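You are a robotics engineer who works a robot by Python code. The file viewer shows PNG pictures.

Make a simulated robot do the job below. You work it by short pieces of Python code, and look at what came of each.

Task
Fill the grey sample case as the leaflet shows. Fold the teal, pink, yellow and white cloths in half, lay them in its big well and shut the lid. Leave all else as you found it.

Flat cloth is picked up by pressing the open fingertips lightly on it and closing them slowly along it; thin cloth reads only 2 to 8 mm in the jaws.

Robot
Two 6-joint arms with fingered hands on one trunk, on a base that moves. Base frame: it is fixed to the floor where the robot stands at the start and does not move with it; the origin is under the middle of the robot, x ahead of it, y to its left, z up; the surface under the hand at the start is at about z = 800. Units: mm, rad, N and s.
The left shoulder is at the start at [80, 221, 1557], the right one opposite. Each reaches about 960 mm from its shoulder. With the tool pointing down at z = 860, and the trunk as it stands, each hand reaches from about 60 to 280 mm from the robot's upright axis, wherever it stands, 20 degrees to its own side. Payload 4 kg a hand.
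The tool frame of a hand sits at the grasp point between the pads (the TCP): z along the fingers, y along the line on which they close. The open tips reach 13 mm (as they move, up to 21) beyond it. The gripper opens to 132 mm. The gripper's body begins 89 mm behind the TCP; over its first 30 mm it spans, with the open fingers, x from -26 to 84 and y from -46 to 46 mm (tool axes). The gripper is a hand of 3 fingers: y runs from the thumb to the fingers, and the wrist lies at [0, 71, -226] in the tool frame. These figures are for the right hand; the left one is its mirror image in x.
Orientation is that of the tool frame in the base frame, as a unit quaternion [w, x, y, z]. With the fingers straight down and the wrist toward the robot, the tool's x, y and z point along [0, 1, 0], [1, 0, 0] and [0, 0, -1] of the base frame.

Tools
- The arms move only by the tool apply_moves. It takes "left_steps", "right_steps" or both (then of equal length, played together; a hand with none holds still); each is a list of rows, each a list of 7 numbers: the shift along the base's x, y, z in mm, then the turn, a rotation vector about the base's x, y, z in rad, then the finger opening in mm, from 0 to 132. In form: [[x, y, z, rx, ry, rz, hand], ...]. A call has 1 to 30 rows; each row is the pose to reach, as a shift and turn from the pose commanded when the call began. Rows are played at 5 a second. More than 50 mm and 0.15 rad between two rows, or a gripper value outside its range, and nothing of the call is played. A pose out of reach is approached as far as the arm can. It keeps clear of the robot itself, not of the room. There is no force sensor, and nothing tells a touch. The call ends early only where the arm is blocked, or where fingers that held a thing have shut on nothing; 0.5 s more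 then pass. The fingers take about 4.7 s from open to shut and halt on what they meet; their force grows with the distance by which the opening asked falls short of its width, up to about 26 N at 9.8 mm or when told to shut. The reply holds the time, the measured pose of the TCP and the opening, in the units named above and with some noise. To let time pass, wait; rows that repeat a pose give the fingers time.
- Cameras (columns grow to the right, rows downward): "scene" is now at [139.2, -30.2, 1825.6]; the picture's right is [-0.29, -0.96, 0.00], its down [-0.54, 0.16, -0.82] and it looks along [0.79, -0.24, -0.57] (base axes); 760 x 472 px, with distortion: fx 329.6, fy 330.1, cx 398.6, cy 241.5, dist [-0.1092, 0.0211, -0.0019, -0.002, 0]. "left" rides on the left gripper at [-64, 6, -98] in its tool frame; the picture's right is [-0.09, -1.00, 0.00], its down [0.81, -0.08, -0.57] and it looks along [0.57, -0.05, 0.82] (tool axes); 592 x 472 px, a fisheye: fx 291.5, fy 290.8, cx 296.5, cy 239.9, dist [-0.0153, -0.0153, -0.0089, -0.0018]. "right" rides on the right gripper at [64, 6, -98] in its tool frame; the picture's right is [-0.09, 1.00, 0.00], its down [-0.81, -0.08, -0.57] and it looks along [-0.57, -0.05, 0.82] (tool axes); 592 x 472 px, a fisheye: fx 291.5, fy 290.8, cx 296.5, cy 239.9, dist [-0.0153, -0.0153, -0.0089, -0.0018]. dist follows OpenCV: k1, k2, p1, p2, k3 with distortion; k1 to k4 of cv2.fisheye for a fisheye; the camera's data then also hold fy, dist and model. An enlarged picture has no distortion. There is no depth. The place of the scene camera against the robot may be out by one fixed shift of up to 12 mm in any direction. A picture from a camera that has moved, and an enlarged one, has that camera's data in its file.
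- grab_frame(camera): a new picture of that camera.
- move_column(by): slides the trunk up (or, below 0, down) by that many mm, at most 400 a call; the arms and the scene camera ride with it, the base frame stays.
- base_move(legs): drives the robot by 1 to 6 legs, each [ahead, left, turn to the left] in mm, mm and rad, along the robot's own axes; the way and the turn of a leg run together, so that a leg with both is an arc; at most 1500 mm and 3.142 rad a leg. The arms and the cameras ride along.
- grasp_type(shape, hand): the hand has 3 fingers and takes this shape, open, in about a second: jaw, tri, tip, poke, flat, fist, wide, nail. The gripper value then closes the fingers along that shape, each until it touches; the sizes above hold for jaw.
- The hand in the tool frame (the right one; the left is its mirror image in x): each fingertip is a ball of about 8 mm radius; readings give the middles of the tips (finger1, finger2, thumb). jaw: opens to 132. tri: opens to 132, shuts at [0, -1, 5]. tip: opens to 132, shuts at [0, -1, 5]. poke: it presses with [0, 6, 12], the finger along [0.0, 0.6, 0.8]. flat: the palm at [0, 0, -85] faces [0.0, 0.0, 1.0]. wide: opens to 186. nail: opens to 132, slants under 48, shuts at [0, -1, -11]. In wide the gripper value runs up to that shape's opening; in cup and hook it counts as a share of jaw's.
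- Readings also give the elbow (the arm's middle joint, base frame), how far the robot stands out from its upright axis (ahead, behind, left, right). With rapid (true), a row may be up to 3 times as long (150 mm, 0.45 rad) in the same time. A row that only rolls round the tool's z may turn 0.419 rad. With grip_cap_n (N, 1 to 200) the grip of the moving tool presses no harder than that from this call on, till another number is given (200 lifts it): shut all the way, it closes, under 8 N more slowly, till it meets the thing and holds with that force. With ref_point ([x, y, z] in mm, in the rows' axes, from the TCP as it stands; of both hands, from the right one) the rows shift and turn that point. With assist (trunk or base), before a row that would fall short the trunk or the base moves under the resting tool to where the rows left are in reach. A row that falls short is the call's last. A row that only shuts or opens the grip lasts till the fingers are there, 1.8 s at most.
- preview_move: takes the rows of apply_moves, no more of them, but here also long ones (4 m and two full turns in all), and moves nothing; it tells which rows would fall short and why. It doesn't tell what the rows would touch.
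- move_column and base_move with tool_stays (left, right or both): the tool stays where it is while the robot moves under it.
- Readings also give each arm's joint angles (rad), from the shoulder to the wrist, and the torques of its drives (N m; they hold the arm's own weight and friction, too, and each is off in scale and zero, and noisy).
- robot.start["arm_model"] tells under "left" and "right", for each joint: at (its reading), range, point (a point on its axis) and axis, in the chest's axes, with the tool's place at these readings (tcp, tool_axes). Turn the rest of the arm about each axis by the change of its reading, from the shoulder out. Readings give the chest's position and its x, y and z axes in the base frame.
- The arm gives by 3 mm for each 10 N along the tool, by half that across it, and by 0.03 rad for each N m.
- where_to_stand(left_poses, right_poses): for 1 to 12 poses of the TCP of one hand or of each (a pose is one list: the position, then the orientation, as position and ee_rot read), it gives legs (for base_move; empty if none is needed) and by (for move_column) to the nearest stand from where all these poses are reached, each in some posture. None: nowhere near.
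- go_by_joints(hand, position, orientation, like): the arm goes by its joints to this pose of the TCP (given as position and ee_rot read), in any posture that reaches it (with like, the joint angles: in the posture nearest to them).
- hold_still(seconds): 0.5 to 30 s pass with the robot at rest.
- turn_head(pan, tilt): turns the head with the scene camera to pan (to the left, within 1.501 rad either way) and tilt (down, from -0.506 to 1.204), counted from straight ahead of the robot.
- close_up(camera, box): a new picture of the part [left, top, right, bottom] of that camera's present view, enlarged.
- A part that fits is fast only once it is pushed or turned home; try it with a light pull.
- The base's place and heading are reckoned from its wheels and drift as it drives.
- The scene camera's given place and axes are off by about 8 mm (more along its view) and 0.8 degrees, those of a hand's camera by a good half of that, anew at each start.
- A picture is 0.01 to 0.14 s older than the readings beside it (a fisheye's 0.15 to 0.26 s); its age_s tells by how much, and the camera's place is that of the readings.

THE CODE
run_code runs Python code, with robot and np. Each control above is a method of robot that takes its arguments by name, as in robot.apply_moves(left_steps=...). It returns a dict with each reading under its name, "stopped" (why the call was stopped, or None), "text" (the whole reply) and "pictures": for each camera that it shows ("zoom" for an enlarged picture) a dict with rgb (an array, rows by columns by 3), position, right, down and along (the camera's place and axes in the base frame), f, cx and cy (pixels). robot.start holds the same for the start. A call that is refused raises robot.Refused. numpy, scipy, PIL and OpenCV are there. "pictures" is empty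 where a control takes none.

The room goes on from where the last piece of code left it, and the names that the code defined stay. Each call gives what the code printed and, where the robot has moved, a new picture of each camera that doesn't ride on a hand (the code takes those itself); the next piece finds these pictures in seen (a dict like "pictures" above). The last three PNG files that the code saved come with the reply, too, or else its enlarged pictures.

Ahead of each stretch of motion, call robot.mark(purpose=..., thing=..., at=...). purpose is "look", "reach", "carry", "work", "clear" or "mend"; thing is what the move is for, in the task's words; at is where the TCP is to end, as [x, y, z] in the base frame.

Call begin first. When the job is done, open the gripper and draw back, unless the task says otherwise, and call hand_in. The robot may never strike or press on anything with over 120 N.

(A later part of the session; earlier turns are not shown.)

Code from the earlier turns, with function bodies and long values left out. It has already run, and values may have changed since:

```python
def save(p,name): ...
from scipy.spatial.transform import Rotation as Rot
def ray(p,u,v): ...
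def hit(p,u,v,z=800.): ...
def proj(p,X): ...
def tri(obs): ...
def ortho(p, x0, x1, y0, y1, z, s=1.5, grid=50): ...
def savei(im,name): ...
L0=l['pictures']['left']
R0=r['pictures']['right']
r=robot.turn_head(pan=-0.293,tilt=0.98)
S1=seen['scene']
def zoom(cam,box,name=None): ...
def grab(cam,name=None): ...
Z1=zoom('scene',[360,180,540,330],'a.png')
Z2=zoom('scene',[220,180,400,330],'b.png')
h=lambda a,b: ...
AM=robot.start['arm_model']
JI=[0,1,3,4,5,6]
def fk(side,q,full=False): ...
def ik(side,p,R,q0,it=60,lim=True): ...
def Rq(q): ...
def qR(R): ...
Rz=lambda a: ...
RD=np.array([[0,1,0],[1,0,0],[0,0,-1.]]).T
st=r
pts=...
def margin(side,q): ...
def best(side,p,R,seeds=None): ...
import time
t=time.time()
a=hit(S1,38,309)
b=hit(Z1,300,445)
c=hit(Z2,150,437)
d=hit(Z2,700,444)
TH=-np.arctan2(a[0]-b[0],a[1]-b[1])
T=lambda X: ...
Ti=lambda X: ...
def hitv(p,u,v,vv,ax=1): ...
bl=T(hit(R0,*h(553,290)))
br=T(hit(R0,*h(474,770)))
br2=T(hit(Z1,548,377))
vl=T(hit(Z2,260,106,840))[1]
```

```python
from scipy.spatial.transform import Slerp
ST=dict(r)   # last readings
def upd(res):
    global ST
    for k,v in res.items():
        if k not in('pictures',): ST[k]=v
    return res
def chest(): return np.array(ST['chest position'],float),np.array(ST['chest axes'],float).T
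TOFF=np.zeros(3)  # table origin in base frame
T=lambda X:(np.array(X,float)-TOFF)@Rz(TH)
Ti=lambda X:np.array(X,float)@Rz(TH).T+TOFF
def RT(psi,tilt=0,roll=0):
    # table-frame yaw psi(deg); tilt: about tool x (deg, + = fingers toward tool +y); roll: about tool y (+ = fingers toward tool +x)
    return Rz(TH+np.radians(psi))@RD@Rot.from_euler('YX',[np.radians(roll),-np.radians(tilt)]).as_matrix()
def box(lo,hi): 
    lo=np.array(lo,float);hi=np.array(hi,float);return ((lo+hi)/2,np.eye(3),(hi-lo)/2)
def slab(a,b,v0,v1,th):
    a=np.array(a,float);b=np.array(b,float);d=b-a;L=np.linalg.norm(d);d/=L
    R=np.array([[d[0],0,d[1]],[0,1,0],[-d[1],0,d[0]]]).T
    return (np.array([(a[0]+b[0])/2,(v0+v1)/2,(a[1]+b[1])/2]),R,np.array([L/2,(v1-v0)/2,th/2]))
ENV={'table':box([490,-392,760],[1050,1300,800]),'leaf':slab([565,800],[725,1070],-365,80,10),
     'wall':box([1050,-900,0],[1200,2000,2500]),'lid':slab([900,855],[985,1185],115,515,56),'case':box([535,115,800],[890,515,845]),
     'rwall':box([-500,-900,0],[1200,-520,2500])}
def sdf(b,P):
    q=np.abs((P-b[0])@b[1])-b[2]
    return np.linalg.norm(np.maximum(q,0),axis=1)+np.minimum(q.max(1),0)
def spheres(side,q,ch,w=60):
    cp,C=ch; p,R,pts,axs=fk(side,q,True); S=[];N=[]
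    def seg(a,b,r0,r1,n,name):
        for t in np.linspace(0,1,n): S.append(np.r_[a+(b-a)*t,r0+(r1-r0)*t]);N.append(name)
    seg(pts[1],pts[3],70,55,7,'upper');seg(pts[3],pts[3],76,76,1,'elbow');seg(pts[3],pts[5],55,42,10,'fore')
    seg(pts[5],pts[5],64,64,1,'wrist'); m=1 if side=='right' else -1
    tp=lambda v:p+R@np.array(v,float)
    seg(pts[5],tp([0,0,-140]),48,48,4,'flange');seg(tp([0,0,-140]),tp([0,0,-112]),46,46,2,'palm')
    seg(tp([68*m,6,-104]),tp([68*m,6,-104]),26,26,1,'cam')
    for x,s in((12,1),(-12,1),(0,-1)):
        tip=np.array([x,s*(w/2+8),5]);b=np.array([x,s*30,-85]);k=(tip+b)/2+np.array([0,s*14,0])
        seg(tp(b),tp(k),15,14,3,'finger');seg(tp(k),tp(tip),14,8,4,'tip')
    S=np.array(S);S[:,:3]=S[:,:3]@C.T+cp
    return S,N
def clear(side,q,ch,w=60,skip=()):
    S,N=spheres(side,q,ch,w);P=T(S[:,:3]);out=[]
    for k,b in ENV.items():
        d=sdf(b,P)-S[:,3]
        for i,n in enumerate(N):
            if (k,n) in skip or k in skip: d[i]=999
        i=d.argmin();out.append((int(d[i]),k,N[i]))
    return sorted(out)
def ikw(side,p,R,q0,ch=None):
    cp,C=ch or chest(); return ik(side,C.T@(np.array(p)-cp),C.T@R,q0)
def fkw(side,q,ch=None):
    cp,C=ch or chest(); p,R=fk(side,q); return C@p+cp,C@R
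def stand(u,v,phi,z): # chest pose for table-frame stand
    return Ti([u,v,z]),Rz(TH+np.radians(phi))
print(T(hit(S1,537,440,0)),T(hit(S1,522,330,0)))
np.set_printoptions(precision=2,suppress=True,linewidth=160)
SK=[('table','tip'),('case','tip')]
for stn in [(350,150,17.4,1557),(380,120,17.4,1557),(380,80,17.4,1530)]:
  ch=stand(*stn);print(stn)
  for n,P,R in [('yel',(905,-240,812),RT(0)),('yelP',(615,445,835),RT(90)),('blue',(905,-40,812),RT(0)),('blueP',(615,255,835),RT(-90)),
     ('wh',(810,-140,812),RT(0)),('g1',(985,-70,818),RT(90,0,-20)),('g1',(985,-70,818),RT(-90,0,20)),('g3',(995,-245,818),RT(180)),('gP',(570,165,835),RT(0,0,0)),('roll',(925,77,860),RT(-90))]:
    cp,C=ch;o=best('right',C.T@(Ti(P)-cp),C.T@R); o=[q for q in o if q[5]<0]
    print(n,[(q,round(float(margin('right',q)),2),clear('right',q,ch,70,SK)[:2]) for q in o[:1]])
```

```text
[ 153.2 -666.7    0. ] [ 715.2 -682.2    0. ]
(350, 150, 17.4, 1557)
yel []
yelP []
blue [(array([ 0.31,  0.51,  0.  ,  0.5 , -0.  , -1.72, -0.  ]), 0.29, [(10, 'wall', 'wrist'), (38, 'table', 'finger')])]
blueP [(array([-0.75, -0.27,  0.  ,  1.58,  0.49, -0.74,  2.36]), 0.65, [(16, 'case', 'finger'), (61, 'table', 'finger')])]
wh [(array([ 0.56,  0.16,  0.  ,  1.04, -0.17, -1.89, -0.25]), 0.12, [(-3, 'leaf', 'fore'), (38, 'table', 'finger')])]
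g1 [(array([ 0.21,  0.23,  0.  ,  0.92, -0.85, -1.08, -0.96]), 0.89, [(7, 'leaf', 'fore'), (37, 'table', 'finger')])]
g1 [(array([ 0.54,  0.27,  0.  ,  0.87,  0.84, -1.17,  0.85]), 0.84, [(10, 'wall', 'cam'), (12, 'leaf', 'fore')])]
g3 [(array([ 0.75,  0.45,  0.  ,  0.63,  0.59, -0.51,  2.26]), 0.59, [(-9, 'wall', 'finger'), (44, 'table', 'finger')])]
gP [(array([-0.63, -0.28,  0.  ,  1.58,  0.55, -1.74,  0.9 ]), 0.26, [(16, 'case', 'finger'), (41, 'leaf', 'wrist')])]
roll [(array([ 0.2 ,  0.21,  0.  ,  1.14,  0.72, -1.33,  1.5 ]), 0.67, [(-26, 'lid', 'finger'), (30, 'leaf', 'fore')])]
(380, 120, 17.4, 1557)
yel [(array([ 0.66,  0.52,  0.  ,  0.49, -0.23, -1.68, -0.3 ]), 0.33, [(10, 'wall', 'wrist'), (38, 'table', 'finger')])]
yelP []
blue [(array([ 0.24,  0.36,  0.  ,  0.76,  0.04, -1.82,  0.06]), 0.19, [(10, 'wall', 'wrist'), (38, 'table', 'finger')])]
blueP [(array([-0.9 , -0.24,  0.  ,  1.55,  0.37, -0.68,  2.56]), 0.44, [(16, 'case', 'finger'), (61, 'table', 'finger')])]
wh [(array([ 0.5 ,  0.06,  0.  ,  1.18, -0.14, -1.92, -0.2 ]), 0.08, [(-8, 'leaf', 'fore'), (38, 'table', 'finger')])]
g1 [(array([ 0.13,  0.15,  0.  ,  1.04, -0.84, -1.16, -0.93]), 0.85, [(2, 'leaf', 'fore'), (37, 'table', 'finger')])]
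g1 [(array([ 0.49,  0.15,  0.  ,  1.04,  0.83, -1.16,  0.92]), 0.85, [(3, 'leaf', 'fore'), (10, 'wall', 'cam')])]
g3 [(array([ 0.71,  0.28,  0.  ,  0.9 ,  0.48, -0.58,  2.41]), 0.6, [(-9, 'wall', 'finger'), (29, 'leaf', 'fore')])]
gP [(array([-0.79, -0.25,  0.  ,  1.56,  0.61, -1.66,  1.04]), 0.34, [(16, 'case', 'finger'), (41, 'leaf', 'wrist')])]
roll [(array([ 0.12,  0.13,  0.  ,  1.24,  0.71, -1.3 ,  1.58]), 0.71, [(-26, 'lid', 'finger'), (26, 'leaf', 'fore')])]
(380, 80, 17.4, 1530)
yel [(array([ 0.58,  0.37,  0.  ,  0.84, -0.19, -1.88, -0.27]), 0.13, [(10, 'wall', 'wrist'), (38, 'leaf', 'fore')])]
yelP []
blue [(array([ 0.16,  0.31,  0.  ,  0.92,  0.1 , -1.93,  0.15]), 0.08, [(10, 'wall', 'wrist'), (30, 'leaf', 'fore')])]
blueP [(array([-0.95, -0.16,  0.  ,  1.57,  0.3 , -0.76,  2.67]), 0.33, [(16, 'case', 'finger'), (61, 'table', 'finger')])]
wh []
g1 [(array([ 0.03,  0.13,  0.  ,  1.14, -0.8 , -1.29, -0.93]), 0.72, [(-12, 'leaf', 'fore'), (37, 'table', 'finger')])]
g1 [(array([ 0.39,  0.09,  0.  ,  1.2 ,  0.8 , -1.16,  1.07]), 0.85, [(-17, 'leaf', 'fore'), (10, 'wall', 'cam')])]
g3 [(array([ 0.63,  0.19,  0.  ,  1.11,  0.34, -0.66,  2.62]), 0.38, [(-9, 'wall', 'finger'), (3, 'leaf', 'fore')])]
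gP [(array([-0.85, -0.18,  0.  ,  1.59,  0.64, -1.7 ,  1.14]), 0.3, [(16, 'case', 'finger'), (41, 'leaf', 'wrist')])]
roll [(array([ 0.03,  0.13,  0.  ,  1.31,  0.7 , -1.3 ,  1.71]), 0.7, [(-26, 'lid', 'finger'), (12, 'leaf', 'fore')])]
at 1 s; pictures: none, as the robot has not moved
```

```python
ENV['rwall']=box([-500,-900,0],[1200,-660,2500])
def pose(side): return np.array(ST[side+'_position'],float),Rq(ST[side+'_ee_rot'])
def qnow(side): return np.array(ST[side+'_joint angles'],float)
CMD={}
def cmd(side):
    p,R=pose(side)
    if side in CMD and np.linalg.norm(CMD[side][0]-p)<15: return CMD[side][0].copy(),CMD[side][1].copy()
    return p,R
GW={'left':132.,'right':132.}
from scipy.interpolate import CubicSpline, PchipInterpolator
def dense(wps,n=40,rad=0):
    # wps: list of (p,R,w); piecewise linear, then corners rounded
    P=[];Rs=[];W=[]
    for a,b in zip(wps[:-1],wps[1:]):
        rv=Rot.from_matrix(b[1]@a[1].T).as_rotvec()
        m=max(2,int(max(np.linalg.norm(b[0]-a[0])/2,np.linalg.norm(rv)/0.006,abs(b[2]-a[2])/1.5)))
        for t in np.arange(m)/m:
            P.append(a[0]+(b[0]-a[0])*t);Rs.append(Rot.from_rotvec(rv*t).as_matrix()@a[1]);W.append(a[2]+(b[2]-a[2])*t)
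    P.append(wps[-1][0]);Rs.append(wps[-1][1]);W.append(wps[-1][2])
    P=np.array(P);Rs=np.array(Rs);W=np.array(W,float)
    if rad:
        k=int(rad/2);P2=P.copy();R2=Rs.copy();N=len(P)
        for i in range(N):
            kk=min(k,i,N-1-i)
            if kk>0:
                P2[i]=P[i-kk:i+kk+1].mean(0);U,_,V=np.linalg.svd(Rs[i-kk:i+kk+1].mean(0));R2[i]=U@V
        P,Rs=P2,R2
    return P,Rs,W
def arc(D,vl,va,vw=5.5):
    P,Rs,W=D
    dl=np.linalg.norm(np.diff(P,axis=0),axis=1)/vl
    da=np.linalg.norm(Rot.from_matrix(Rs[1:]@Rs[:-1].transpose(0,2,1)).as_rotvec(),axis=1)/va
    dw=np.abs(np.diff(W))/vw
    return np.r_[0,np.cumsum(np.maximum(np.maximum(dl,da),dw)+1e-9)]
def ease(n,ramp=2):
    v=np.minimum(1,np.minimum(np.arange(1,n+1),np.arange(n,0,-1))/(ramp+1.)); return np.cumsum(v)/v.sum(), v.sum()
def sample(Ds,vl=42,va=0.125,ramp=2,nmin=1):
    A={s:arc(D,vl,va) for s,D in Ds.items()}; L=max(a[-1] for a in A.values()); n=nmin
    while ease(n,ramp)[1]<L: n+=1
    e=ease(n,ramp)[0]; out={}
    for s,D in Ds.items():
        o=[]
        for t in e:
            x=np.interp(t*A[s][-1],A[s],np.arange(len(A[s]))); i=min(int(x),len(A[s])-2); f=x-i
            R=Rot.from_rotvec(Rot.from_matrix(D[1][i+1]@D[1][i].T).as_rotvec()*f).as_matrix()@D[1][i]
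            o.append((D[0][i]*(1-f)+D[0][i+1]*f,R,float(D[2][i]*(1-f)+D[2][i+1]*f)))
        out[s]=o
    return out
def plan(rad=40,vl=42,va=0.125,ramp=2,nmin=1,**wp):
    Ds={}
    for s,w in wp.items():
        p,R=cmd(s); Ds[s]=dense([(p,R,GW[s])]+[(np.array(a,float),b,float(c)) for a,b,c in w],rad=rad)
    return sample(Ds,vl,va,ramp,nmin)
def check(tr,ch=None,skip=(),verbose=False,q0=None):
    ch=ch or chest();res={}
    for s,o in tr.items():
        q=qnow(s) if q0 is None else q0[s];worst={};mm=9;em=0;dq=0
        for i,(p,R,w) in enumerate(o):
            q1,e=ikw(s,p,R,q,ch);dq=max(dq,np.abs(q1-q).max());q=q1;c=clear(s,q,ch,w,skip);mm=min(mm,margin(s,q));em=max(em,e)
            for d,k,n in c:
                if k not in worst or d<worst[k][0]: worst[k]=(d,n,i)
            if verbose: print(i,T(p).round(0),q[JI],round(e,3),c[:2])
        print(s,len(o),'rows; ikerr %.3f margin %.2f maxdq %.2f'%(em,mm,dq),'q',q[JI],{k:v for k,v in worst.items() if v[0]<80});res[s]=q
    return res
def rows(side,o,ref=None):
    p0,R0_=ref or cmd(side)
    return [[float(x) for x in np.r_[p-p0,Rot.from_matrix(R@R0_.T).as_rotvec(),min(132,max(0,w))]] for p,R,w in o]
def brief():
    for s in('left','right'):
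        p,R=pose(s);print(s,'T',T(p).round(1),'w',ST[s+'_width'],'q',qnow(s)[JI], 'cmd err',(T(p)-T(CMD[s][0])).round(1) if s in CMD else '')
    print('chest',T(ST['chest position']).round(1),'robot',ST['robot x, y, heading'],'clock',ST['clock'],'stopped',ST['stopped'])
def run(tr,quiet=False,**kw):
    n=len(next(iter(tr.values())));nc=int(np.ceil(n/30));per=int(np.ceil(n/nc))
    for k in range(0,n,per):
        a={s+'_steps':rows(s,o[k:k+per]) for s,o in tr.items()}
        res=upd(robot.apply_moves(**a,**kw))
        for s,o in tr.items():
            l_=o[k:k+per][-1];CMD[s]=(l_[0].copy(),l_[1].copy());GW[s]=l_[2]
        if res['stopped']:
            print('STOPPED',res['text']);CMD.clear();break
    if not quiet: brief()
    return res
def mark(purpose,thing,at): robot.mark(purpose=purpose,thing=thing,at=[float(x) for x in at])
pl,Rl=pose('left'); sh=np.array([80,221,0.])
wl=[(sh+Rz(a)@(pl-sh)+np.array([0,0,0.]),Rz(a)@Rl,132) for a in np.linspace(0,0.95,6)[1:]]
wl=[(p+np.array([0,0,50*(i+1)/5])-(p-sh)*np.array([1,1,0])*0.1*(i+1)/5,R@Rot.from_euler('X',-0.45*(i+1)/5).as_matrix(),w) for i,(p,R,w) in enumerate(wl)]
tr=plan(left=wl,right=[(Ti([540,100,1000]),RT(20,22),120),(Ti([400,60,1060]),RT(25,52),100)])
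qq=check(tr)
for f in np.linspace(0,1,9):
    ch=stand(5+375*f,120*f,17.4,1557);print(f,clear('right',qq['right'],ch,100)[:2],clear('left',qq['left'],ch,132)[:2])
pv=robot.preview_move(left_steps=rows('left',tr['left']),right_steps=rows('right',tr['right']));print(pv['text'])
```

```text
left 15 rows; ikerr 0.213 margin 0.00 maxdq 0.21 q [ 0.96  0.27  1.6  -0.   -2.01 -0.01] {}
right 15 rows; ikerr 0.127 margin 0.00 maxdq 0.19 q [-0.65 -0.38  2.24 -0.1  -1.67  0.49] {'leaf': (7, 'tip', 0)}
0.0 [(234, 'table', 'tip'), (235, 'case', 'tip')] [(382, 'table', 'tip'), (428, 'case', 'cam')]
0.125 [(202, 'case', 'tip'), (207, 'leaf', 'tip')] [(342, 'table', 'tip'), (403, 'case', 'tip')]
0.25 [(167, 'leaf', 'tip'), (177, 'case', 'tip')] [(305, 'table', 'tip'), (374, 'case', 'tip')]
0.375 [(129, 'leaf', 'tip'), (163, 'case', 'tip')] [(270, 'table', 'tip'), (349, 'case', 'tip')]
0.5 [(96, 'leaf', 'tip'), (160, 'case', 'tip')] [(240, 'table', 'tip'), (329, 'case', 'tip')]
0.625 [(70, 'leaf', 'tip'), (159, 'case', 'tip')] [(215, 'table', 'tip'), (316, 'case', 'tip')]
0.75 [(53, 'leaf', 'tip'), (159, 'case', 'tip')] [(199, 'table', 'tip'), (310, 'case', 'tip')]
0.875 [(47, 'leaf', 'finger'), (151, 'lid', 'tip')] [(192, 'table', 'tip'), (312, 'case', 'tip')]
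1.0 [(41, 'leaf', 'palm'), (106, 'lid', 'tip')] [(192, 'table', 'tip'), (301, 'case', 'elbow')]
left hand would fall short: row 2, 3, 4, 5, 6, 7, 8, 9, 10, 11, 12, 13, 14, 15 (row 2: joint 5 at its end (1 is at the shoulder); short by 24.0 mm and 0.052 rad; no clear posture reaches the last pose from here; it does with the base -71.0 mm ahead and -71.0 to the left; it does with the tool turned by [0.244, 0.035, 0.087] rad about the base axes; with assist the robot looks for a place from which the rows are in reach)
right hand would fall short: row 1, 2, 3, 4, 5, 6, 7, 8, 9, 10, 11, 12, 13, 14, 15 (row 1: joint 5 at its end (1 is at the shoulder); short by 5.0 mm and 0.017 rad; another posture of the arm reaches the last pose; with assist the robot looks for a place from which the rows are in reach)
left fingertips at the last pose, as now bent (base frame): [[418.0, 685.0, 1065.0], [398.0, 699.0, 1065.0], [330.0, 582.0, 1001.0]]
right fingertips at the last pose, as now bent (base frame): [[445.0, -45.0, 1117.0], [448.0, -68.0, 1117.0], [356.0, -69.0, 1000.0]]
at 1 s; pictures: scene
```

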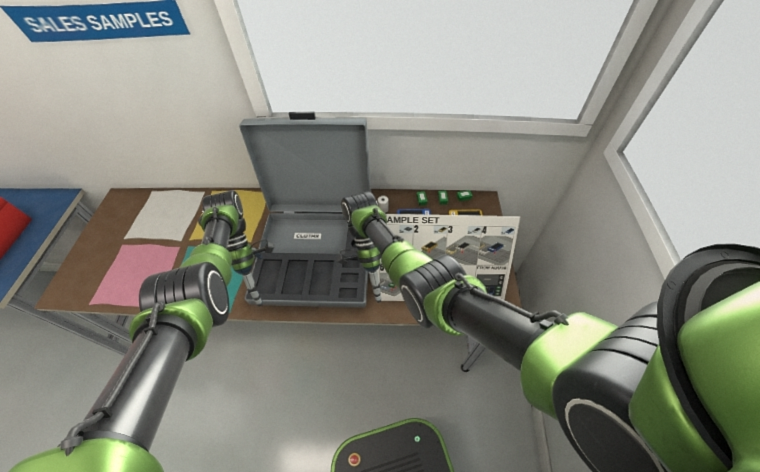

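```python
from scipy.optimize import least_squares
from scipy.sparse import lil_matrix
def fkv(side,Q):
    m=AM[side];n=len(Q);R=np.tile(np.eye(3),(n,1,1));t=np.zeros((n,3));pts=np.zeros((n,7,3))
    for i in range(7):
        a=np.array(m['axis'][i],float);p=np.array(m['point'][i],float);pts[:,i]=R@p+t
        if i==2: continue
        a=a/np.linalg.norm(a);Ri=Rot.from_rotvec(np.outer(Q[:,i]-m['at'][i],a)).as_matrix()
        t=np.einsum('nij,nj->ni',R,p-Ri@p)+t;R=R@Ri
    Tm=np.array(m['tool_axes'],float).T;U,_,V=np.linalg.svd(Tm)
    return R@np.array(m['tcp'])+t,R@(U@V),pts
def toolsph(side,w,held=None):
    m=1 if side=='right' else -1;S=[];N=[]
    def seg(a,b,r0,r1,n,name):
        a=np.array(a,float);b=np.array(b,float)
        for t in np.linspace(0,1,n): S.append(np.r_[a+(b-a)*t,r0+(r1-r0)*t]);N.append(name)
    seg([0,71,-226],[0,0,-140],48,48,4,'flange');seg([0,0,-140],[0,0,-112],46,46,2,'palm');seg([68*m,6,-104],[68*m,6,-104],26,26,1,'cam')
    for x,s in((12,1),(-12,1),(0,-1)):
        tip=np.array([x,s*(w/2+8),5]);b=np.array([x,s*30,-85]);k=(tip+b)/2+np.array([0,s*14,0])
        seg(b,k,15,14,3,'finger');seg(k,tip,14,8,4,'tip')
    for h_ in (held or []): S.append(np.array(h_,float));N.append('held')
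    return np.array(S),N
def sphv(side,Q,ch,w,held=None):
    cp,C=ch;p,R,pts=fkv(side,Q);L=[];r=[];N=[]
    for a,b,r0,r1,n,name in((1,3,70,55,6,'upper'),(3,3,76,76,1,'elbow'),(3,5,55,42,12,'fore'),(5,5,64,64,1,'wrist')):
        for t in np.linspace(0,1,n): L.append(pts[:,a]*(1-t)+pts[:,b]*t);r.append(r0+(r1-r0)*t);N.append(name)
    S,N2=toolsph(side,w,held)
    P=np.concatenate([np.stack(L,1),p[:,None]+np.einsum('nij,kj->nki',R,S[:,:3])],1)
    return P@C.T+cp,np.r_[r,S[:,3]],N+N2,p@C.T+cp,C@R
def q7(x):
    x=np.array(x).reshape(-1,6);Q=np.zeros((len(x),7));Q[:,JI]=x;return Q
def jopt(side,qa,qb,ch=None,w=70,held=None,n=16,want=45,via=(),skip=(),wc=0.6,wl=1.0):
    ch=ch or chest();rg=np.array(AM[side]['range'])[JI]
    nodes=np.array([qa]+list(via)+[qb])[:,JI];tt=np.linspace(0,1,len(nodes))
    X0=np.stack([np.interp(np.linspace(0,1,n+2),tt,nodes[:,j]) for j in range(6)],1)
    def dist(X):
        P,r,N,p,R=sphv(side,q7(X),ch,w,held);PT=T(P.reshape(-1,3))
        D=np.stack([sdf(b,PT).reshape(len(X),-1)-r for k,b in ENV.items() if k not in skip],2);return D,p,R
    De,_,_=dist(X0[[0,-1]]); s=np.linspace(0,1,n+2)[1:-1,None,None]
    W=np.minimum(want,np.minimum(De[0][None]+s*300,De[1][None]+(1-s)*300))
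    mg=np.minimum(0.15,np.minimum(X0[:,None][[0,-1],0]-rg[:,0],rg[:,1]-X0[[0,-1]]))
    s2=s[:,:,0];MG=np.minimum(0.15,np.minimum(mg[0]+s2*1.0,mg[1]+(1-s2)*1.0))
    def f(x):
        X=np.vstack([X0[0],x.reshape(n,6),X0[-1]]);D,p,R=dist(X)
        c=np.sqrt((np.maximum(0,W-D[1:-1])**2).sum(2)).clip(0)*wc/10
        c=np.sqrt((c**2).sum(1,keepdims=True)+1e-6)
        lim=np.maximum(0,MG-np.minimum(X[1:-1]-rg[:,0],rg[:,1]-X[1:-1]))*20
        return np.concatenate([c,lim,np.diff(X,2,axis=0)*8,np.diff(p,2,axis=0)/25,np.diff(X,axis=0)[1:]*1.0,np.diff(p,axis=0)[1:]/100*wl,
              np.repeat((X[1]-X[0])[None]*1.0,n,0)*(np.arange(n)==0)[:,None],np.repeat((p[1]-p[0])[None]/100*wl,n,0)*(np.arange(n)==0)[:,None]],1).ravel()
    m=len(f(X0[1:-1].ravel()))//n;Sp=lil_matrix((m*n,6*n),dtype=int)
    for i in range(n): Sp[i*m:(i+1)*m,max(0,i-1)*6:min(n,i+2)*6]=1
    r_=least_squares(f,X0[1:-1].ravel(),jac_sparsity=Sp,max_nfev=150)
    return q7(np.vstack([X0[0],r_.x.reshape(n,6),X0[-1]]))
def jwps(side,Q,w0,w1,ch=None,sub=3):
    ch=ch or chest();cs=CubicSpline(np.arange(len(Q)),Q,axis=0);Qs=cs(np.linspace(0,len(Q)-1,(len(Q)-1)*sub+1))[1:]
    p,R,_=fkv(side,Qs);cp,C=ch
    return [(C@a+cp,C@b,w0+(w1-w0)*(i+1)/len(Qs)) for i,(a,b) in enumerate(zip(p,R))]
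def qcmd(side):
    p,R=cmd(side);return ikw(side,p,R,qnow(side))[0]
ch=chest()
qR1,e=ikw('right',Ti([400,70,1060]),RT(25,58),qq['right']);print(qR1,e)
qL1=np.array([0.95,0.55,0,0.95,0,-1.75,0.]);print(T(fkw('left',qL1)[0]))
t=time.time()
QR=jopt('right',qcmd('right'),qR1,w=125);QL=jopt('left',qcmd('left'),qL1,w=132);print(time.time()-t)
tr=plan(left=jwps('left',QL,132,132),right=jwps('right',QR,132,100),rad=20)
qq=check(tr)
print(np.array([T(o[0]) for o in tr['right']]).round(0))
for f in np.linspace(0,1,5):
    ch=stand(5+375*f,120*f,17.4,1557);print(f,clear('right',qq['right'],ch,100)[:2],clear('left',qq['left'],ch,132)[:2])
def prev(tr,**kw):
    a={}
    for s,o in tr.items():
        if len(o)>30: o=[o[int(round(i))] for i in np.linspace(0,len(o)-1,30)]
        a[s+'_steps']=rows(s,o)
    print(robot.preview_move(**a,**kw)['text'])
prev(tr)
```

```text
[-0.71 -0.42  0.    2.22 -0.17 -1.54  0.57] 5.1558399074077464e-05
[197.21 805.64 960.97]
16.00222659111023
left 15 rows; ikerr 4.735 margin 0.00 maxdq 3.60 q [0.4  2.16 0.03 2.27 1.56 3.  ] {}
right 15 rows; ikerr 0.000 margin 0.02 maxdq 0.16 q [-0.71 -0.42  2.22 -0.17 -1.54  0.57] {'leaf': (9, 'tip', 0), 'case': (46, 'tip', 5)}
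[[ 584.   92.  940.]
 [ 582.  100.  934.]
 [ 579.  112.  928.]
 [ 574.  122.  923.]
 [ 568.  130.  921.]
 [ 559.  134.  923.]
 [ 546.  136.  929.]
 [ 530.  134.  939.]
 [ 510.  127.  955.]
 [ 487.  118.  975.]
 [ 465.  107.  996.]
 [ 443.   95. 1017.]
 [ 421.   82. 1039.]
 [ 407.   74. 1053.]
 [ 400.   70. 1060.]]
0.0 [(227, 'case', 'tip'), (230, 'table', 'tip')] [(504, 'wall', 'tip'), (803, 'leaf', 'upper')]
0.25 [(170, 'case', 'tip'), (174, 'leaf', 'tip')] [(410, 'wall', 'tip'), (735, 'leaf', 'upper')]
0.5 [(100, 'leaf', 'tip'), (156, 'case', 'tip')] [(316, 'wall', 'tip'), (674, 'leaf', 'upper')]
0.75 [(61, 'leaf', 'tip'), (156, 'case', 'tip')] [(223, 'wall', 'tip'), (621, 'leaf', 'upper')]
1.0 [(42, 'leaf', 'palm'), (111, 'lid', 'tip')] [(129, 'wall', 'tip'), (579, 'leaf', 'upper')]
every row is in reach
left fingertips at the last pose, as now bent (base frame): [[475.0, 758.0, 991.0], [456.0, 772.0, 991.0], [387.0, 655.0, 927.0]]
right fingertips at the last pose, as now bent (base frame): [[442.0, -36.0, 1122.0], [445.0, -60.0, 1122.0], [365.0, -59.0, 995.0]]
at 1 s; pictures: scene
```

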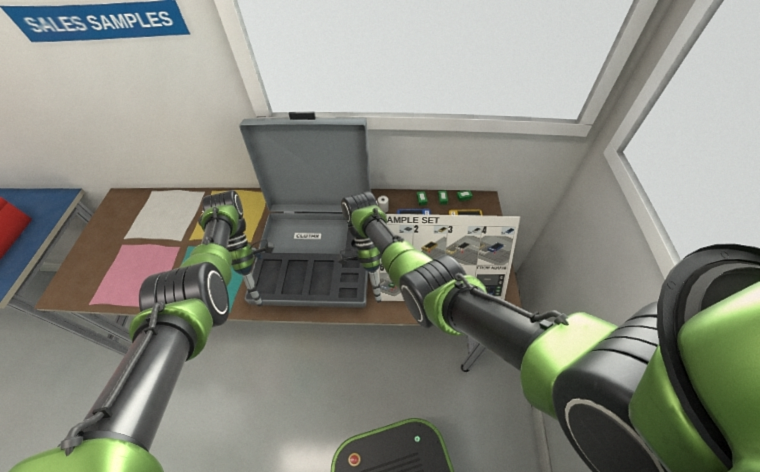

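```python
def chest():
    C=np.array(ST['chest axes'],float).T;U,_,V=np.linalg.svd(C);C=U@V
    return np.array(ST['chest position'],float)+C@np.array([4.3,0.4,-1.9]),C
def ik(side,p,R,q0,it=60,lim=True):
    q=np.array(q0,float); rg=np.array(AM[side]['range']).copy(); rg[3,0]=0.15
    for k in range(it):
        pp,RR,pts,axs=fk(side,q,True)
        e=np.r_[(p-pp)/300,Rot.from_matrix(R@RR.T).as_rotvec()]
        if np.linalg.norm(e)<1e-4: break
        J=np.array([np.r_[np.cross(axs[i],pp-pts[i])/300,axs[i]] for i in JI]).T
        dq=J.T@np.linalg.solve(J@J.T+(1e-4+0.05*min(0.1,e@e))*np.eye(6),e)
        dq*=min(1,0.3/np.abs(dq).max())
        q[JI]+=dq
        if lim: q=np.clip(q,rg[:,0],rg[:,1])
    return q,np.linalg.norm(e)
qL1=np.array([0.9,0.45,0,1.25,0,-1.7,0.]);print(T(fkw('left',qL1)[0]))
QL=q7(np.linspace(qcmd('left')[JI],qL1[JI],10))
tr=plan(left=jwps('left',QL,132,132),right=jwps('right',QR,132,100),rad=20)
qq=check(tr);prev(tr)
```

```text
[ 240.72  826.53 1021.92]
left 16 rows; ikerr 0.000 margin 0.05 maxdq 0.07 q [ 0.9   0.45  1.25 -0.   -1.7   0.  ] {}
right 16 rows; ikerr 0.000 margin 0.01 maxdq 0.15 q [-0.71 -0.42  2.22 -0.17 -1.54  0.57] {'leaf': (10, 'tip', 0), 'case': (42, 'tip', 5), 'table': (78, 'tip', 6)}
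every row is in reach
left fingertips at the last pose, as now bent (base frame): [[520.0, 755.0, 1068.0], [501.0, 770.0, 1068.0], [439.0, 673.0, 973.0]]
right fingertips at the last pose, as now bent (base frame): [[446.0, -36.0, 1120.0], [450.0, -59.0, 1120.0], [369.0, -58.0, 994.0]]
at 1 s; pictures: scene
```

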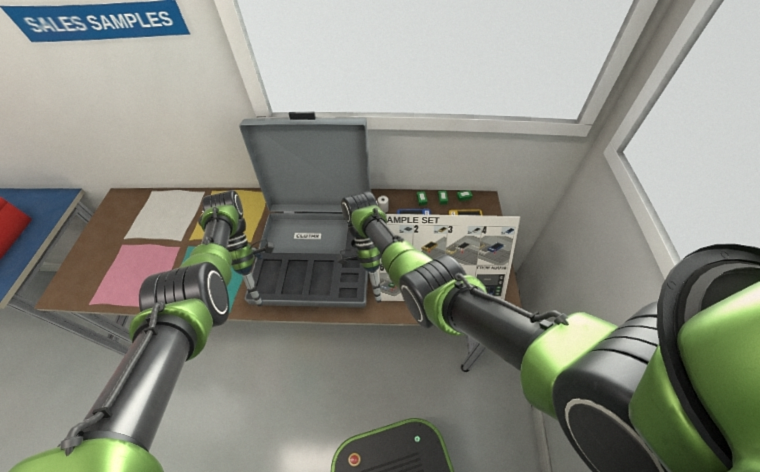

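```python
mark('reach','yellow device (hands drawn in to drive up to the table)',tr['right'][-1][0])
run(tr)
S2=grab('scene');R2=grab('right','c.png');L2=grab('left')
Z3=zoom('scene',[372,205,528,310],'a.png')
Z4=zoom('scene',[225,100,395,320],'b.png')
Z5=zoom('scene',[80,175,280,320]);Z6=zoom('scene',[365,175,510,240])
```

```text
left T [ 236.9  824.7 1024.2] w 131.8 q [ 0.9   0.44  1.26  0.   -1.71  0.  ] cmd err [-3.8 -1.9  2.3]
right T [ 402.6   70.1 1059.2] w 98.3 q [-0.71 -0.42  2.21 -0.17 -1.53  0.56] cmd err [-1.4 -1.5  1.1]
chest [   1.5    2.3 1556.9] robot [-2.1, 2.6, -0.001] clock 5.8 stopped None
at 6 s; pictures: scene, c.png, a.png, b.png
```

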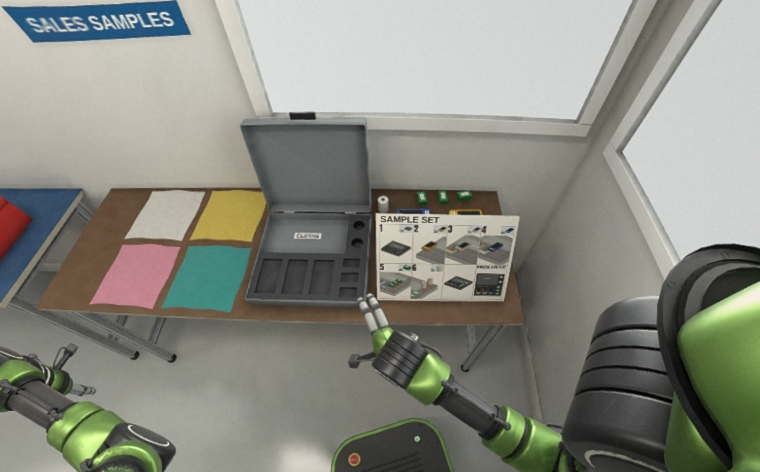

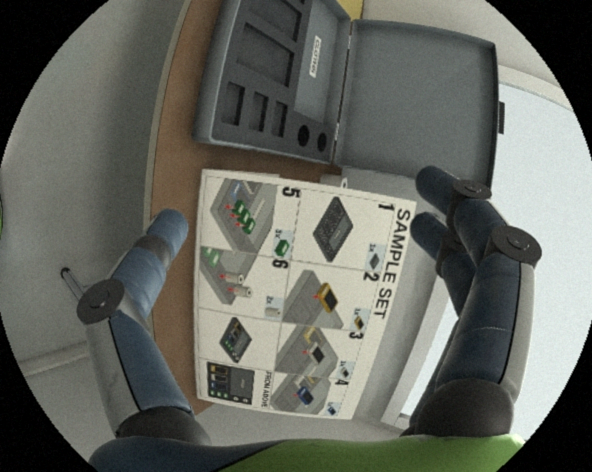

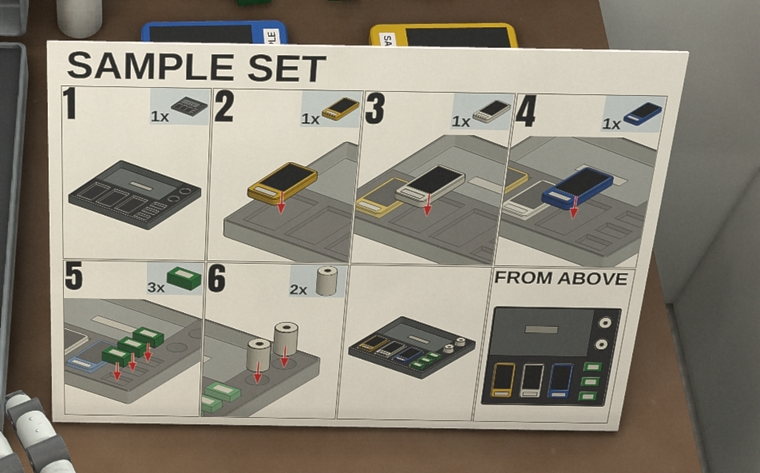

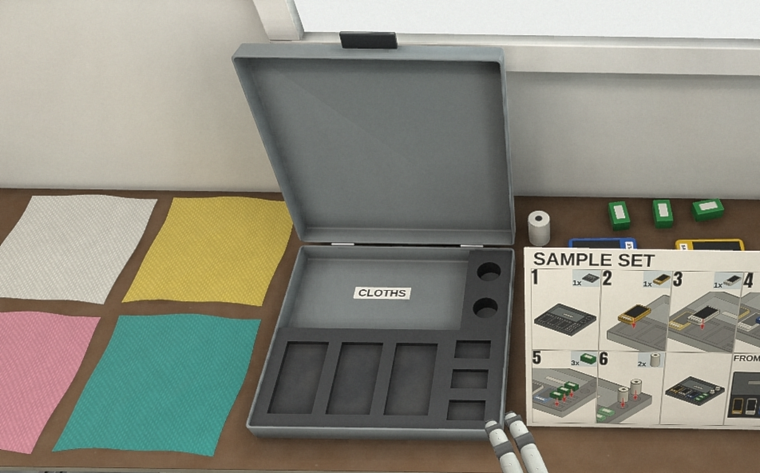

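```python
RZ1=zoom('right',[170,130,450,430],'a.png')
RZ2=zoom('right',[180,0,520,220],'b.png')
Z7=zoom('scene',[335,270,415,335],'c.png')
for z in (RZ1,RZ2,Z7): print({k:v for k,v in z.items() if k!='rgb'},z['rgb'].shape)
ST2=dict(ST)
print(ST['right_fingertips'])
```

```text
{'position': array([ 317.1,   -0.2, 1115.8]), 'right': array([ 0.53, -0.02,  0.85]), 'down': array([-0.42, -0.87,  0.25]), 'along': array([ 0.73, -0.48, -0.47]), 'f': 437.8, 'cx': 260.9, 'cy': 195.9, 'age_s': 0.209} (592, 592, 3)
{'position': array([ 317.1,   -0.2, 1115.8]), 'right': array([ 0.53, -0.02,  0.85]), 'down': array([-0.42, -0.87,  0.25]), 'along': array([ 0.73, -0.48, -0.47]), 'f': 215.1, 'cx': 130.6, 'cy': 461.0, 'age_s': 0.209} (592, 592, 3)
{'position': array([ 112.3,  -22.1, 1789.4]), 'right': array([-0.29, -0.96,  0.  ]), 'down': array([-0.8 ,  0.24, -0.56]), 'along': array([ 0.53, -0.16, -0.83]), 'f': 2354.7, 'cx': 550.7, 'cy': -203.7, 'age_s': 0.037} (473, 760, 3)
[[11.9, 58.3, 5.2], [-12.2, 57.9, 4.6], [0.3, -58.4, 4.0]]
at 6 s; pictures: a.png, b.png, c.png
```

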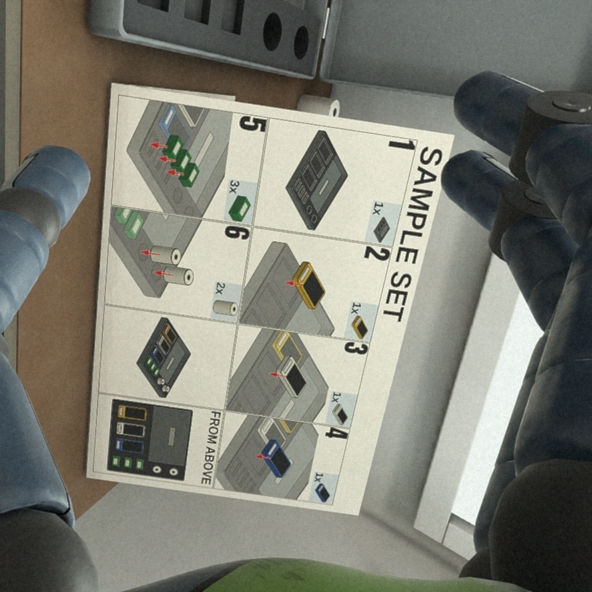

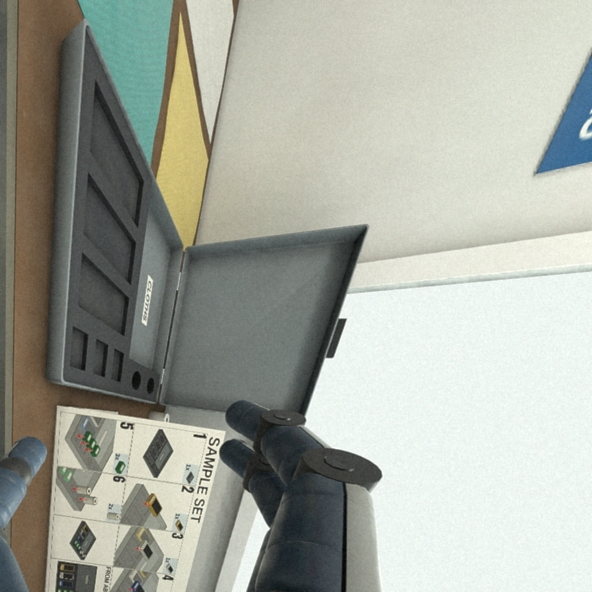

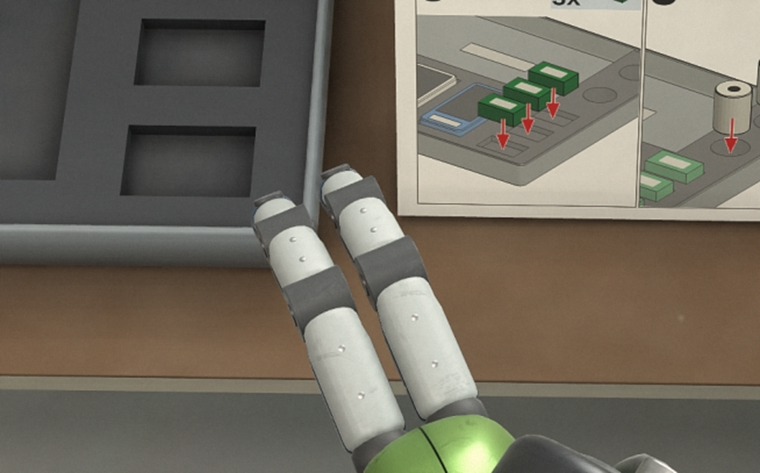

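```python
OBS=[]  # (cam, stand, pic, name, u, v, sigma px)
FIX={}  # name-> (stand, xyz) known points
ONT=set() # points on table
def ob(cam,stn,pic,sig=1.0,**pts):
    for k,(u,v) in pts.items(): OBS.append((cam,stn,pic,k,float(u),float(v),sig))
def tips(st,side,tag,stn):
    p=np.array(st[side+'_position']);R=Rq(st[side+'_ee_rot'])
    for n,t in zip(('f1','f2','th'),st[side+'_fingertips']): FIX[tag+n]=(stn,p+R@np.array(t))
ob('scene',0,Z3,1.5,LTL=(48,41),LTR=(689,51),LBL=(53,422),LBR=(620,431),G1=(207,261),G0=(63,258))
ob('right',0,RZ1,1.2,LTL=(454,134),LTR=(360,515),LBL=(111,83),LBR=(86,479),G1=(252,227),G0=(268,117),roll=(336,107),h2=(301,42),h1=(272,32))
ob('right',0,R0,1.0,LBL=h(553,290),LBR=h(474,770),G1=h(667,716),G0=h(768,513),p1FR=h(565,137),p1BR=h(662,158),p2FR=h(721,174),p2BR=h(807,202),p2FL=h(758,34),p2BL=h(846,68),roll=h(1142,513),h2=h(1113,332),h1=h(1035,276))
ob('scene',0,Z7,2,LBL=(398,215),p1FR=(250,196),p1BR=(256,126),p2FR=(260,88),p2BR=(266,21),p2FL=(134,86),p2BL=(141,18))
ob('scene',0,Z4,1.2,roll=(539,219),latL=(340,32),latR=(397,33),h2=(489,271),h1=(485,307),tFR=(214,456),yFR=(262,306),tBR=(260,319),tFL=(53,450),pFR=(33,454),
   d1BL=(288,342),d1BR=(328,342),d1FR=(310,414),d1FL=(267,413),d2BL=(341,343),d2FL=(326,414),d2FR=(371,415),d2BR=(383,343),lidTL=(232,57))
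ob('right',0,RZ2,1.5,latL=(347,320),latR=(335,359),lidTL=(368,225))
ob('left',0,L0,1.0,tFR=(270,256),yFR=(76,186),tBR=(91,189),tFL=(223,354),pFR=(221,363),d1FL=(243,198),d1FR=(266,133),d1BR=(138,92),d1BL=(124,155),d2FL=(278,110),d2BL=(143,70),d2FR=(308,41),d2BR=(167,4))
tips(ST2,'right','a',0);tips(robot.start,'left','l',0);tips(robot.start,'right','r',0)
ob('scene',0,Z7,5,af1=(274,213),af2=(341,184))
ob('right',0,RZ1,5,af1=(482,101),af2=(468,176),ath=(59,175))
ob('right',0,R0,3,rf1=h(926,363),rf2=h(907,450),rth=h(288,456))
ob('left',0,L0,3,lf1=(123,199),lf2=(135,241),lth=(445,247))
ONT|={'tFR','yFR','tBR','tFL','pFR','LBL','LBR'}
CAL={c:np.zeros(6) for c in('scene','left','right')};STN={0:np.zeros(3)};STC={0:np.zeros(3)};PT={}
def corr(pic,cam,stn=None,cal=None,se=None):
    c=CAL[cam] if cal is None else cal
    A=np.stack([pic['right'],pic['down'],pic['along']],1).astype(float);U,_,V=np.linalg.svd(A);A=U@V
    pos=np.array(pic['position'])+A@c[3:];A=A@Rot.from_rotvec(c[:3]).as_matrix()
    if stn is not None:
        e=STN[stn] if se is None else se;Rr=Rz(e[2]);pos=STC[stn]+Rr@(pos-STC[stn])+[e[0],e[1],0];A=Rr@A
    o=dict(pic);o.update(position=pos,right=A[:,0],down=A[:,1],along=A[:,2]);return o
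def bundle(show=True):
    global ZT
    names=sorted({o[3] for o in OBS}-set(FIX));cams=list(CAL);sts=[s for s in STN if s!=0]
    for n in names:
        if n not in PT:
            oo=[(corr(o[2],o[0],o[1]),o[4],o[5]) for o in OBS if o[3]==n]
            PT[n]=tri(oo)[0] if len(oo)>1 and np.ptp([o[0]['position'] for o in oo],axis=0).max()>30 else hit(*oo[0],820)
    x0=np.concatenate([CAL[c] for c in cams]+[STN[s] for s in sts]+[[ZT]]+[PT[n] for n in names])
    groups={}
    for i,o in enumerate(OBS): groups.setdefault(id(o[2]),[]).append(i)
    def unp(x):
        cal={c:x[6*i:6*i+6] for i,c in enumerate(cams)};k=18;se={0:np.zeros(3)}
        for s in sts: se[s]=x[k:k+3];k+=3
        return cal,se,x[k],dict(zip(names,x[k+1:].reshape(-1,3)))
    def f(x):
        cal,se,zt,P=unp(x);res=np.zeros((len(OBS),2))
        for n,(s,X) in FIX.items(): P[n]=STC[s]+Rz(se[s][2])@(X-STC[s])+[se[s][0],se[s][1],0]
        for g in groups.values():
            o=OBS[g[0]];pc=corr(o[2],o[0],o[1],cal[o[0]],se[o[1]])
            res[g]=(proj(pc,[P[OBS[i][3]] for i in g])-[OBS[i][4:6] for i in g])/np.array([OBS[i][6] for i in g])[:,None]
        pr=[cal['scene'][:3]/0.01,cal['scene'][3:]/9]+[np.r_[cal[c][:3]/0.007,cal[c][3:]/3.5] for c in('left','right')]+[se[s]/[15,15,0.03] for s in sts]
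        pr.append([(P[n][2]-zt-1.5)/1.5 for n in sorted(ONT) if n in P]);pr.append([(zt-800)/15])
        for grp in LEVEL: 
            zz=np.array([P[n][2] for n in grp if n in P]);pr.append((zz-zz.mean())/0.7)
        return np.concatenate([res.ravel()]+pr)
    r_=least_squares(f,x0,loss='soft_l1',x_scale='jac',max_nfev=30)
    cal,se,ZT,P=unp(r_.x);CAL.update(cal);STN.update(se);PT.update(P)
    res=f(r_.x)[:2*len(OBS)].reshape(-1,2);e=np.linalg.norm(res,axis=1)
    print('rms',np.sqrt((e**2).mean()).round(2),'bad',[(OBS[i][0],OBS[i][3],res[i].round(1).tolist()) for i in np.where(e>2.5)[0]])
    for c in cams: print(c,np.degrees(CAL[c][:3]).round(2),CAL[c][3:].round(1))
    print('stands',{s:(STN[s][:2].round(1).tolist(),round(float(np.degrees(STN[s][2])),2)) for s in sts},'ZT',round(ZT,1))
    if show:
        for n in (names if show is True else show): print(n,T(PT[n]).round(1))
ZT=800.
LEVEL=[['p1FR','p1BR','p2FR','p2BR','p2FL','p2BL','h1','h2','d1BL','d1BR','d1FR','d1FL','d2BL','d2FL','d2FR','d2BR'],['LTL','LTR']]
bundle()
```

```text
rms 5.11 bad [('scene', 'LBL', [-0.4, -3.4]), ('scene', 'G1', [-0.2, -5.0]), ('scene', 'G0', [-0.7, -4.6]), ('right', 'LBL', [-2.5, 1.5]), ('right', 'roll', [0.8, 3.0]), ('right', 'h2', [-7.0, 0.1]), ('right', 'h1', [-11.7, -0.4]), ('right', 'LBR', [-0.4, -4.5]), ('right', 'G1', [-2.6, -1.3]), ('right', 'p1FR', [2.1, -1.4]), ('right', 'p1BR', [3.0, -1.3]), ('right', 'p2FR', [3.6, -3.1]), ('right', 'p2BR', [1.4, -4.9]), ('right', 'p2FL', [1.1, 4.3]), ('right', 'p2BL', [4.6, 2.5]), ('right', 'h2', [-4.3, -6.7]), ('right', 'h1', [-0.7, -5.9]), ('scene', 'LBL', [-0.1, -3.6]), ('scene', 'p1FR', [3.0, 21.9]), ('scene', 'p1BR', [4.4, 12.9]), ('scene', 'p2FR', [3.1, 5.3]), ('scene', 'p2BR', [2.8, 0.9]), ('scene', 'p2FL', [-2.4, 5.6]), ('scene',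 'p2BL', [-5.6, 0.0]), ('scene', 'roll', [-2.8, 1.6]), ('scene', 'h2', [-0.1, -3.0]), ('scene', 'h1', [0.8, -7.3]), ('scene', 'tFR', [-1.4, -4.2]), ('scene', 'd1BL', [-3.7, -0.6]), ('scene', 'd1FR', [-0.1, 8.8]), ('scene', 'd1FL', [-6.3, 10.2]), ('scene', 'd2BL', [3.2, -0.7]), ('scene', 'd2FL', [0.5, 10.0]), ('scene', 'd2FR', [4.0, 8.7]), ('scene', 'd2BR', [6.6, -0.6]), ('scene', 'af2', [2.5, -1.2]), ('right', 'af1', [-0.4, 4.1]), ('right', 'af2', [-0.7, 4.2]), ('right', 'ath', [1.2, 4.3]), ('right', 'rf1', [-0.6, 3.6]), ('right', 'rf2', [-0.0, 4.5]), ('right', 'rth', [0.8, 5.6]), ('left', 'lf1', [-1.6, -2.7]), ('left', 'lf2', [-2.7, 0.2]), ('left', 'lth', [6.4, 0.7])]
scene [ 0.27  0.05 -0.09] [ 3.  -8.3  4.8]
left [-0.03  0.68 -0.67] [-1.8 -3.4 10.7]
right [ 0.21 -0.08  0.56] [-0.8 -1.3 -3.8]
stands {} ZT 799.4
G0 [632.9  71.8 925.7]
G1 [632.9 -28.1 925.1]
LBL [565.4  81.4 800.6]
LBR [ 559.1 -334.1  803.3]
LTL [ 705.4   79.6 1065.7]
LTR [ 703.9 -330.3 1065.1]
d1BL [737.7 523.4 752.8]
d1BR [724.2 432.2 773.8]
d1FL [568.  512.7 773.9]
d1FR [570.4 432.  773.8]
d2BL [724.9 406.4 773.8]
d2BR [725.9 326.4 773.9]
d2FL [568.2 404.5 773.9]
d2FR [570.2 325.6 774. ]
h1 [809.2 166.3 791. ]
h2 [858.  162.4 817.9]
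latL [ 963.6  339.2 1216.9]
latR [ 959.8  259.3 1218.7]
lidTL [ 933.7  489.4 1196.6]
p1BR [605.  147.5 774. ]
p1FR [560.4 148.  774.1]
p2BL [695.3 226.7 737.9]
p2BR [674.  149.8 773.9]
p2FL [632.8 214.8 773.9]
p2FR [632.9 149.1 774. ]
pFR [508.4 834.  800.8]
roll [919.5  78.9 874.5]
tBR [755.3 555.  801.1]
tFL [512.9 804.8 800.2]
tFR [513.  559.9 800.9]
yFR [782.  558.9 801.2]
at 6 s; pictures: none, as the robot has not moved
```

```python
import inspect
_ls=least_squares
def least_squares(f,x0,**k):
    if k.get('loss')=='soft_l1':
        r1=_ls(f,x0,x_scale='jac',max_nfev=40)
        return _ls(f,r1.x,loss='soft_l1',f_scale=2,x_scale='jac',max_nfev=30)
    return _ls(f,x0,**k)
PT.clear()
for c in CAL: CAL[c]=np.zeros(6)
bundle()
```

```text
rms 0.85 bad [('right', 'roll', [-0.6, 3.2]), ('right', 'LBR', [-0.3, -2.9])]
scene [ 1.02  0.39 -0.1 ] [  2.6  -4.1 -10.6]
left [ 0.29  0.26 -0.42] [ 3.4 -2.7 -1.8]
right [0.07 0.3  0.14] [-1.4  4.2 -1. ]
stands {} ZT 804.0
G0 [635.3  66.  927.1]
G1 [637.3 -35.1 925.8]
LBL [568.4  75.5 805.1]
LBR [ 565.5 -345.4  806.4]
LTL [ 717.4   74.5 1066.6]
LTR [ 715.3 -344.6 1066.9]
d1BL [699.8 475.3 835.2]
d1BR [698.4 408.6 835.3]
d1FL [568.4 477.2 835.3]
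d1FR [569.8 409.6 835.2]
d2BL [699.  387.  835.3]
d2BR [700.  319.5 835.2]
d2FL [568.3 386.1 835.3]
d2FR [569.3 320.  835.1]
h1 [773.4 154.9 835.3]
h2 [852.3 155.1 835.3]
latL [ 984.6  343.3 1220.8]
latR [ 980.2  261.1 1223.1]
lidTL [ 954.3  498.  1198.8]
p1BR [596.7 140.8 835.3]
p1FR [562.5 140.9 835.3]
p2BL [652.3 198.4 835.3]
p2BR [651.8 140.6 835.2]
p2FL [617.5 198.1 835.2]
p2FR [617.6 140.7 835.1]
pFR [512.1 832.8 805.5]
roll [952.  71. 863.]
tBR [762.3 550.9 805.5]
tFL [516.7 803.  805.4]
tFR [513.  555.5 805.1]
yFR [790.  555.  805.5]
at 6 s; pictures: none, as the robot has not moved
```

```python
cS=lambda p,s=0:corr(p,'scene',s)
for n,(p,u,v,z) in dict(tBL=(S2,110,188,804),tBR=(Z1,521,36,804),tB=(Z4,600,197,804),tFR=(Z1,607,447,804),tFL=(S2,38,309,804),tF=(Z7,600,380,804),
   legR=(S2,465,369,0),legL=(S2,172,358,0),legL2=(S2,136,355,0),g1=(Z4,619,212,828),g2=(Z4,663,210,828),g3=(Z4,708,207,828),blue=(Z4,603,240,820),yel=(Z4,711,240,820),
   caseFL=(Z4,247,428,840),caseBL=(Z4,300,246,840),caseBR=(Z4,516,249,840),wellFL=(Z4,281,328,835),wellFR=(Z4,461,331,835),wellBR=(Z4,469,251,835),
   wFL=(S2,125,238,804),wBL=(Z4,31,195,804),wBR=(Z4,157,199,804),wFR=(Z4,105,303,804),yBL=(Z4,174,197,804),yBR=(Z4,293,203,804),yFL=(Z4,122,302,804),pFL=(S2,90,303,804)).items():
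    print(n,T(hit(cS(p),u,v,z)).round(0))
savei(ortho(cS(Z4),450,1250,-600,900,804,s=0.8,grid=100),'a.png')
save(L2,'b.png')
```

```text
tBL [1074. 1306.  804.]
tBR [1066. -401.  804.]
tB [1067.  -48.  804.]
tFR [ 493. -396.  804.]
tFL [ 490. 1279.  804.]
tF [491. -16. 804.]
legR [ 537. -357.   -0.]
legL [ 549. 1264.    0.]
legL2 [ 551. 1489.    0.]
g1 [1005.  -83.  828.]
g2 [1012. -168.  828.]
g3 [1021. -256.  828.]
blue [941. -51. 820.]
yel [ 944. -255.  820.]
caseFL [542. 499. 840.]
caseBL [901. 503. 840.]
caseBR [900. 109. 840.]
wellFL [727. 495. 835.]
wellFR [725. 192. 835.]
wellBR [898. 195. 835.]
wFL [ 802. 1087.  804.]
wBL [1053. 1086.  804.]
wBR [1047.  833.  804.]
wFR [794. 835. 804.]
yBL [1052.  801.  804.]
yBR [1040.  561.  804.]
yFL [797. 806. 804.]
pFL [ 522. 1086.  804.]
at 6 s; pictures: a.png, b.png
```

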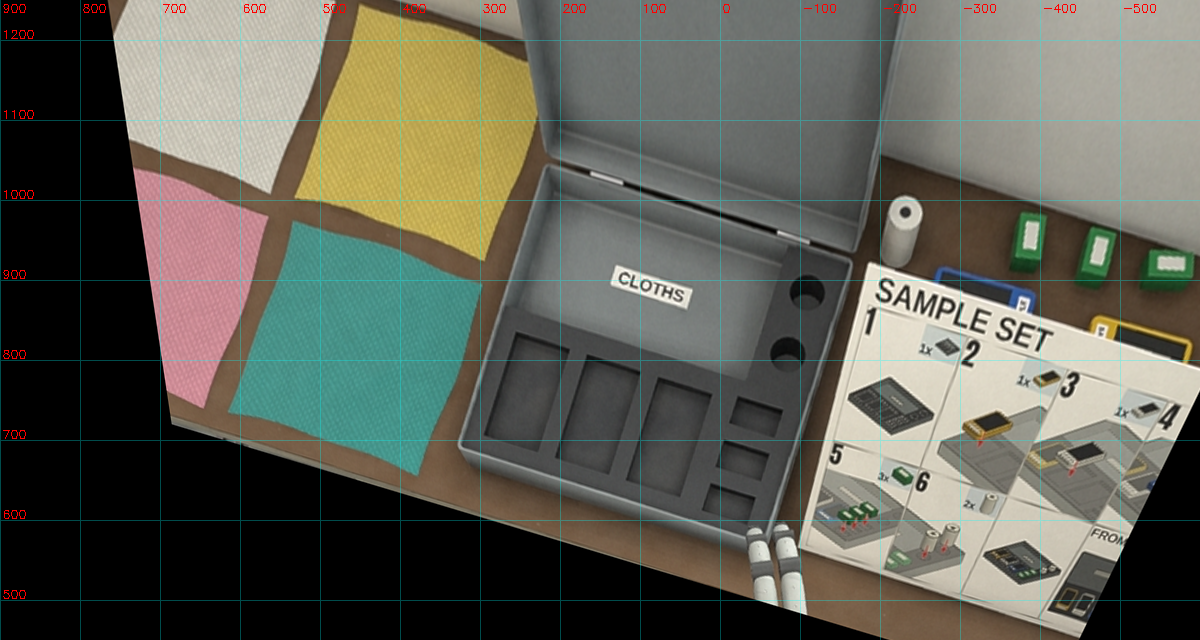

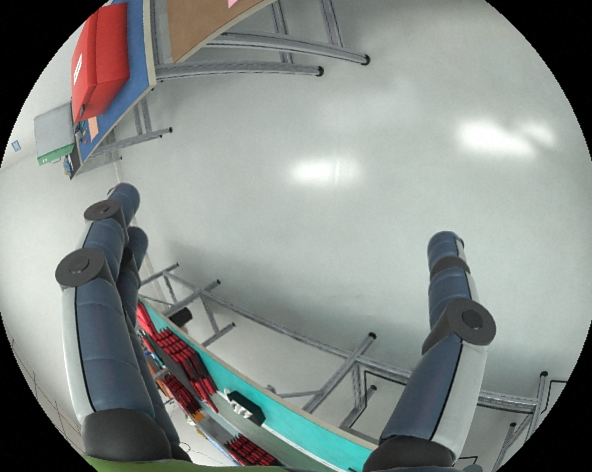

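```python
Za=zoom('scene',[500,80,660,200],'a.png')
Zb=zoom('scene',[0,0,280,200],'b.png')
RZ3=zoom('right',[330,300,450,440],'c.png')
```

```text
at 6 s; pictures: a.png, b.png, c.png
```

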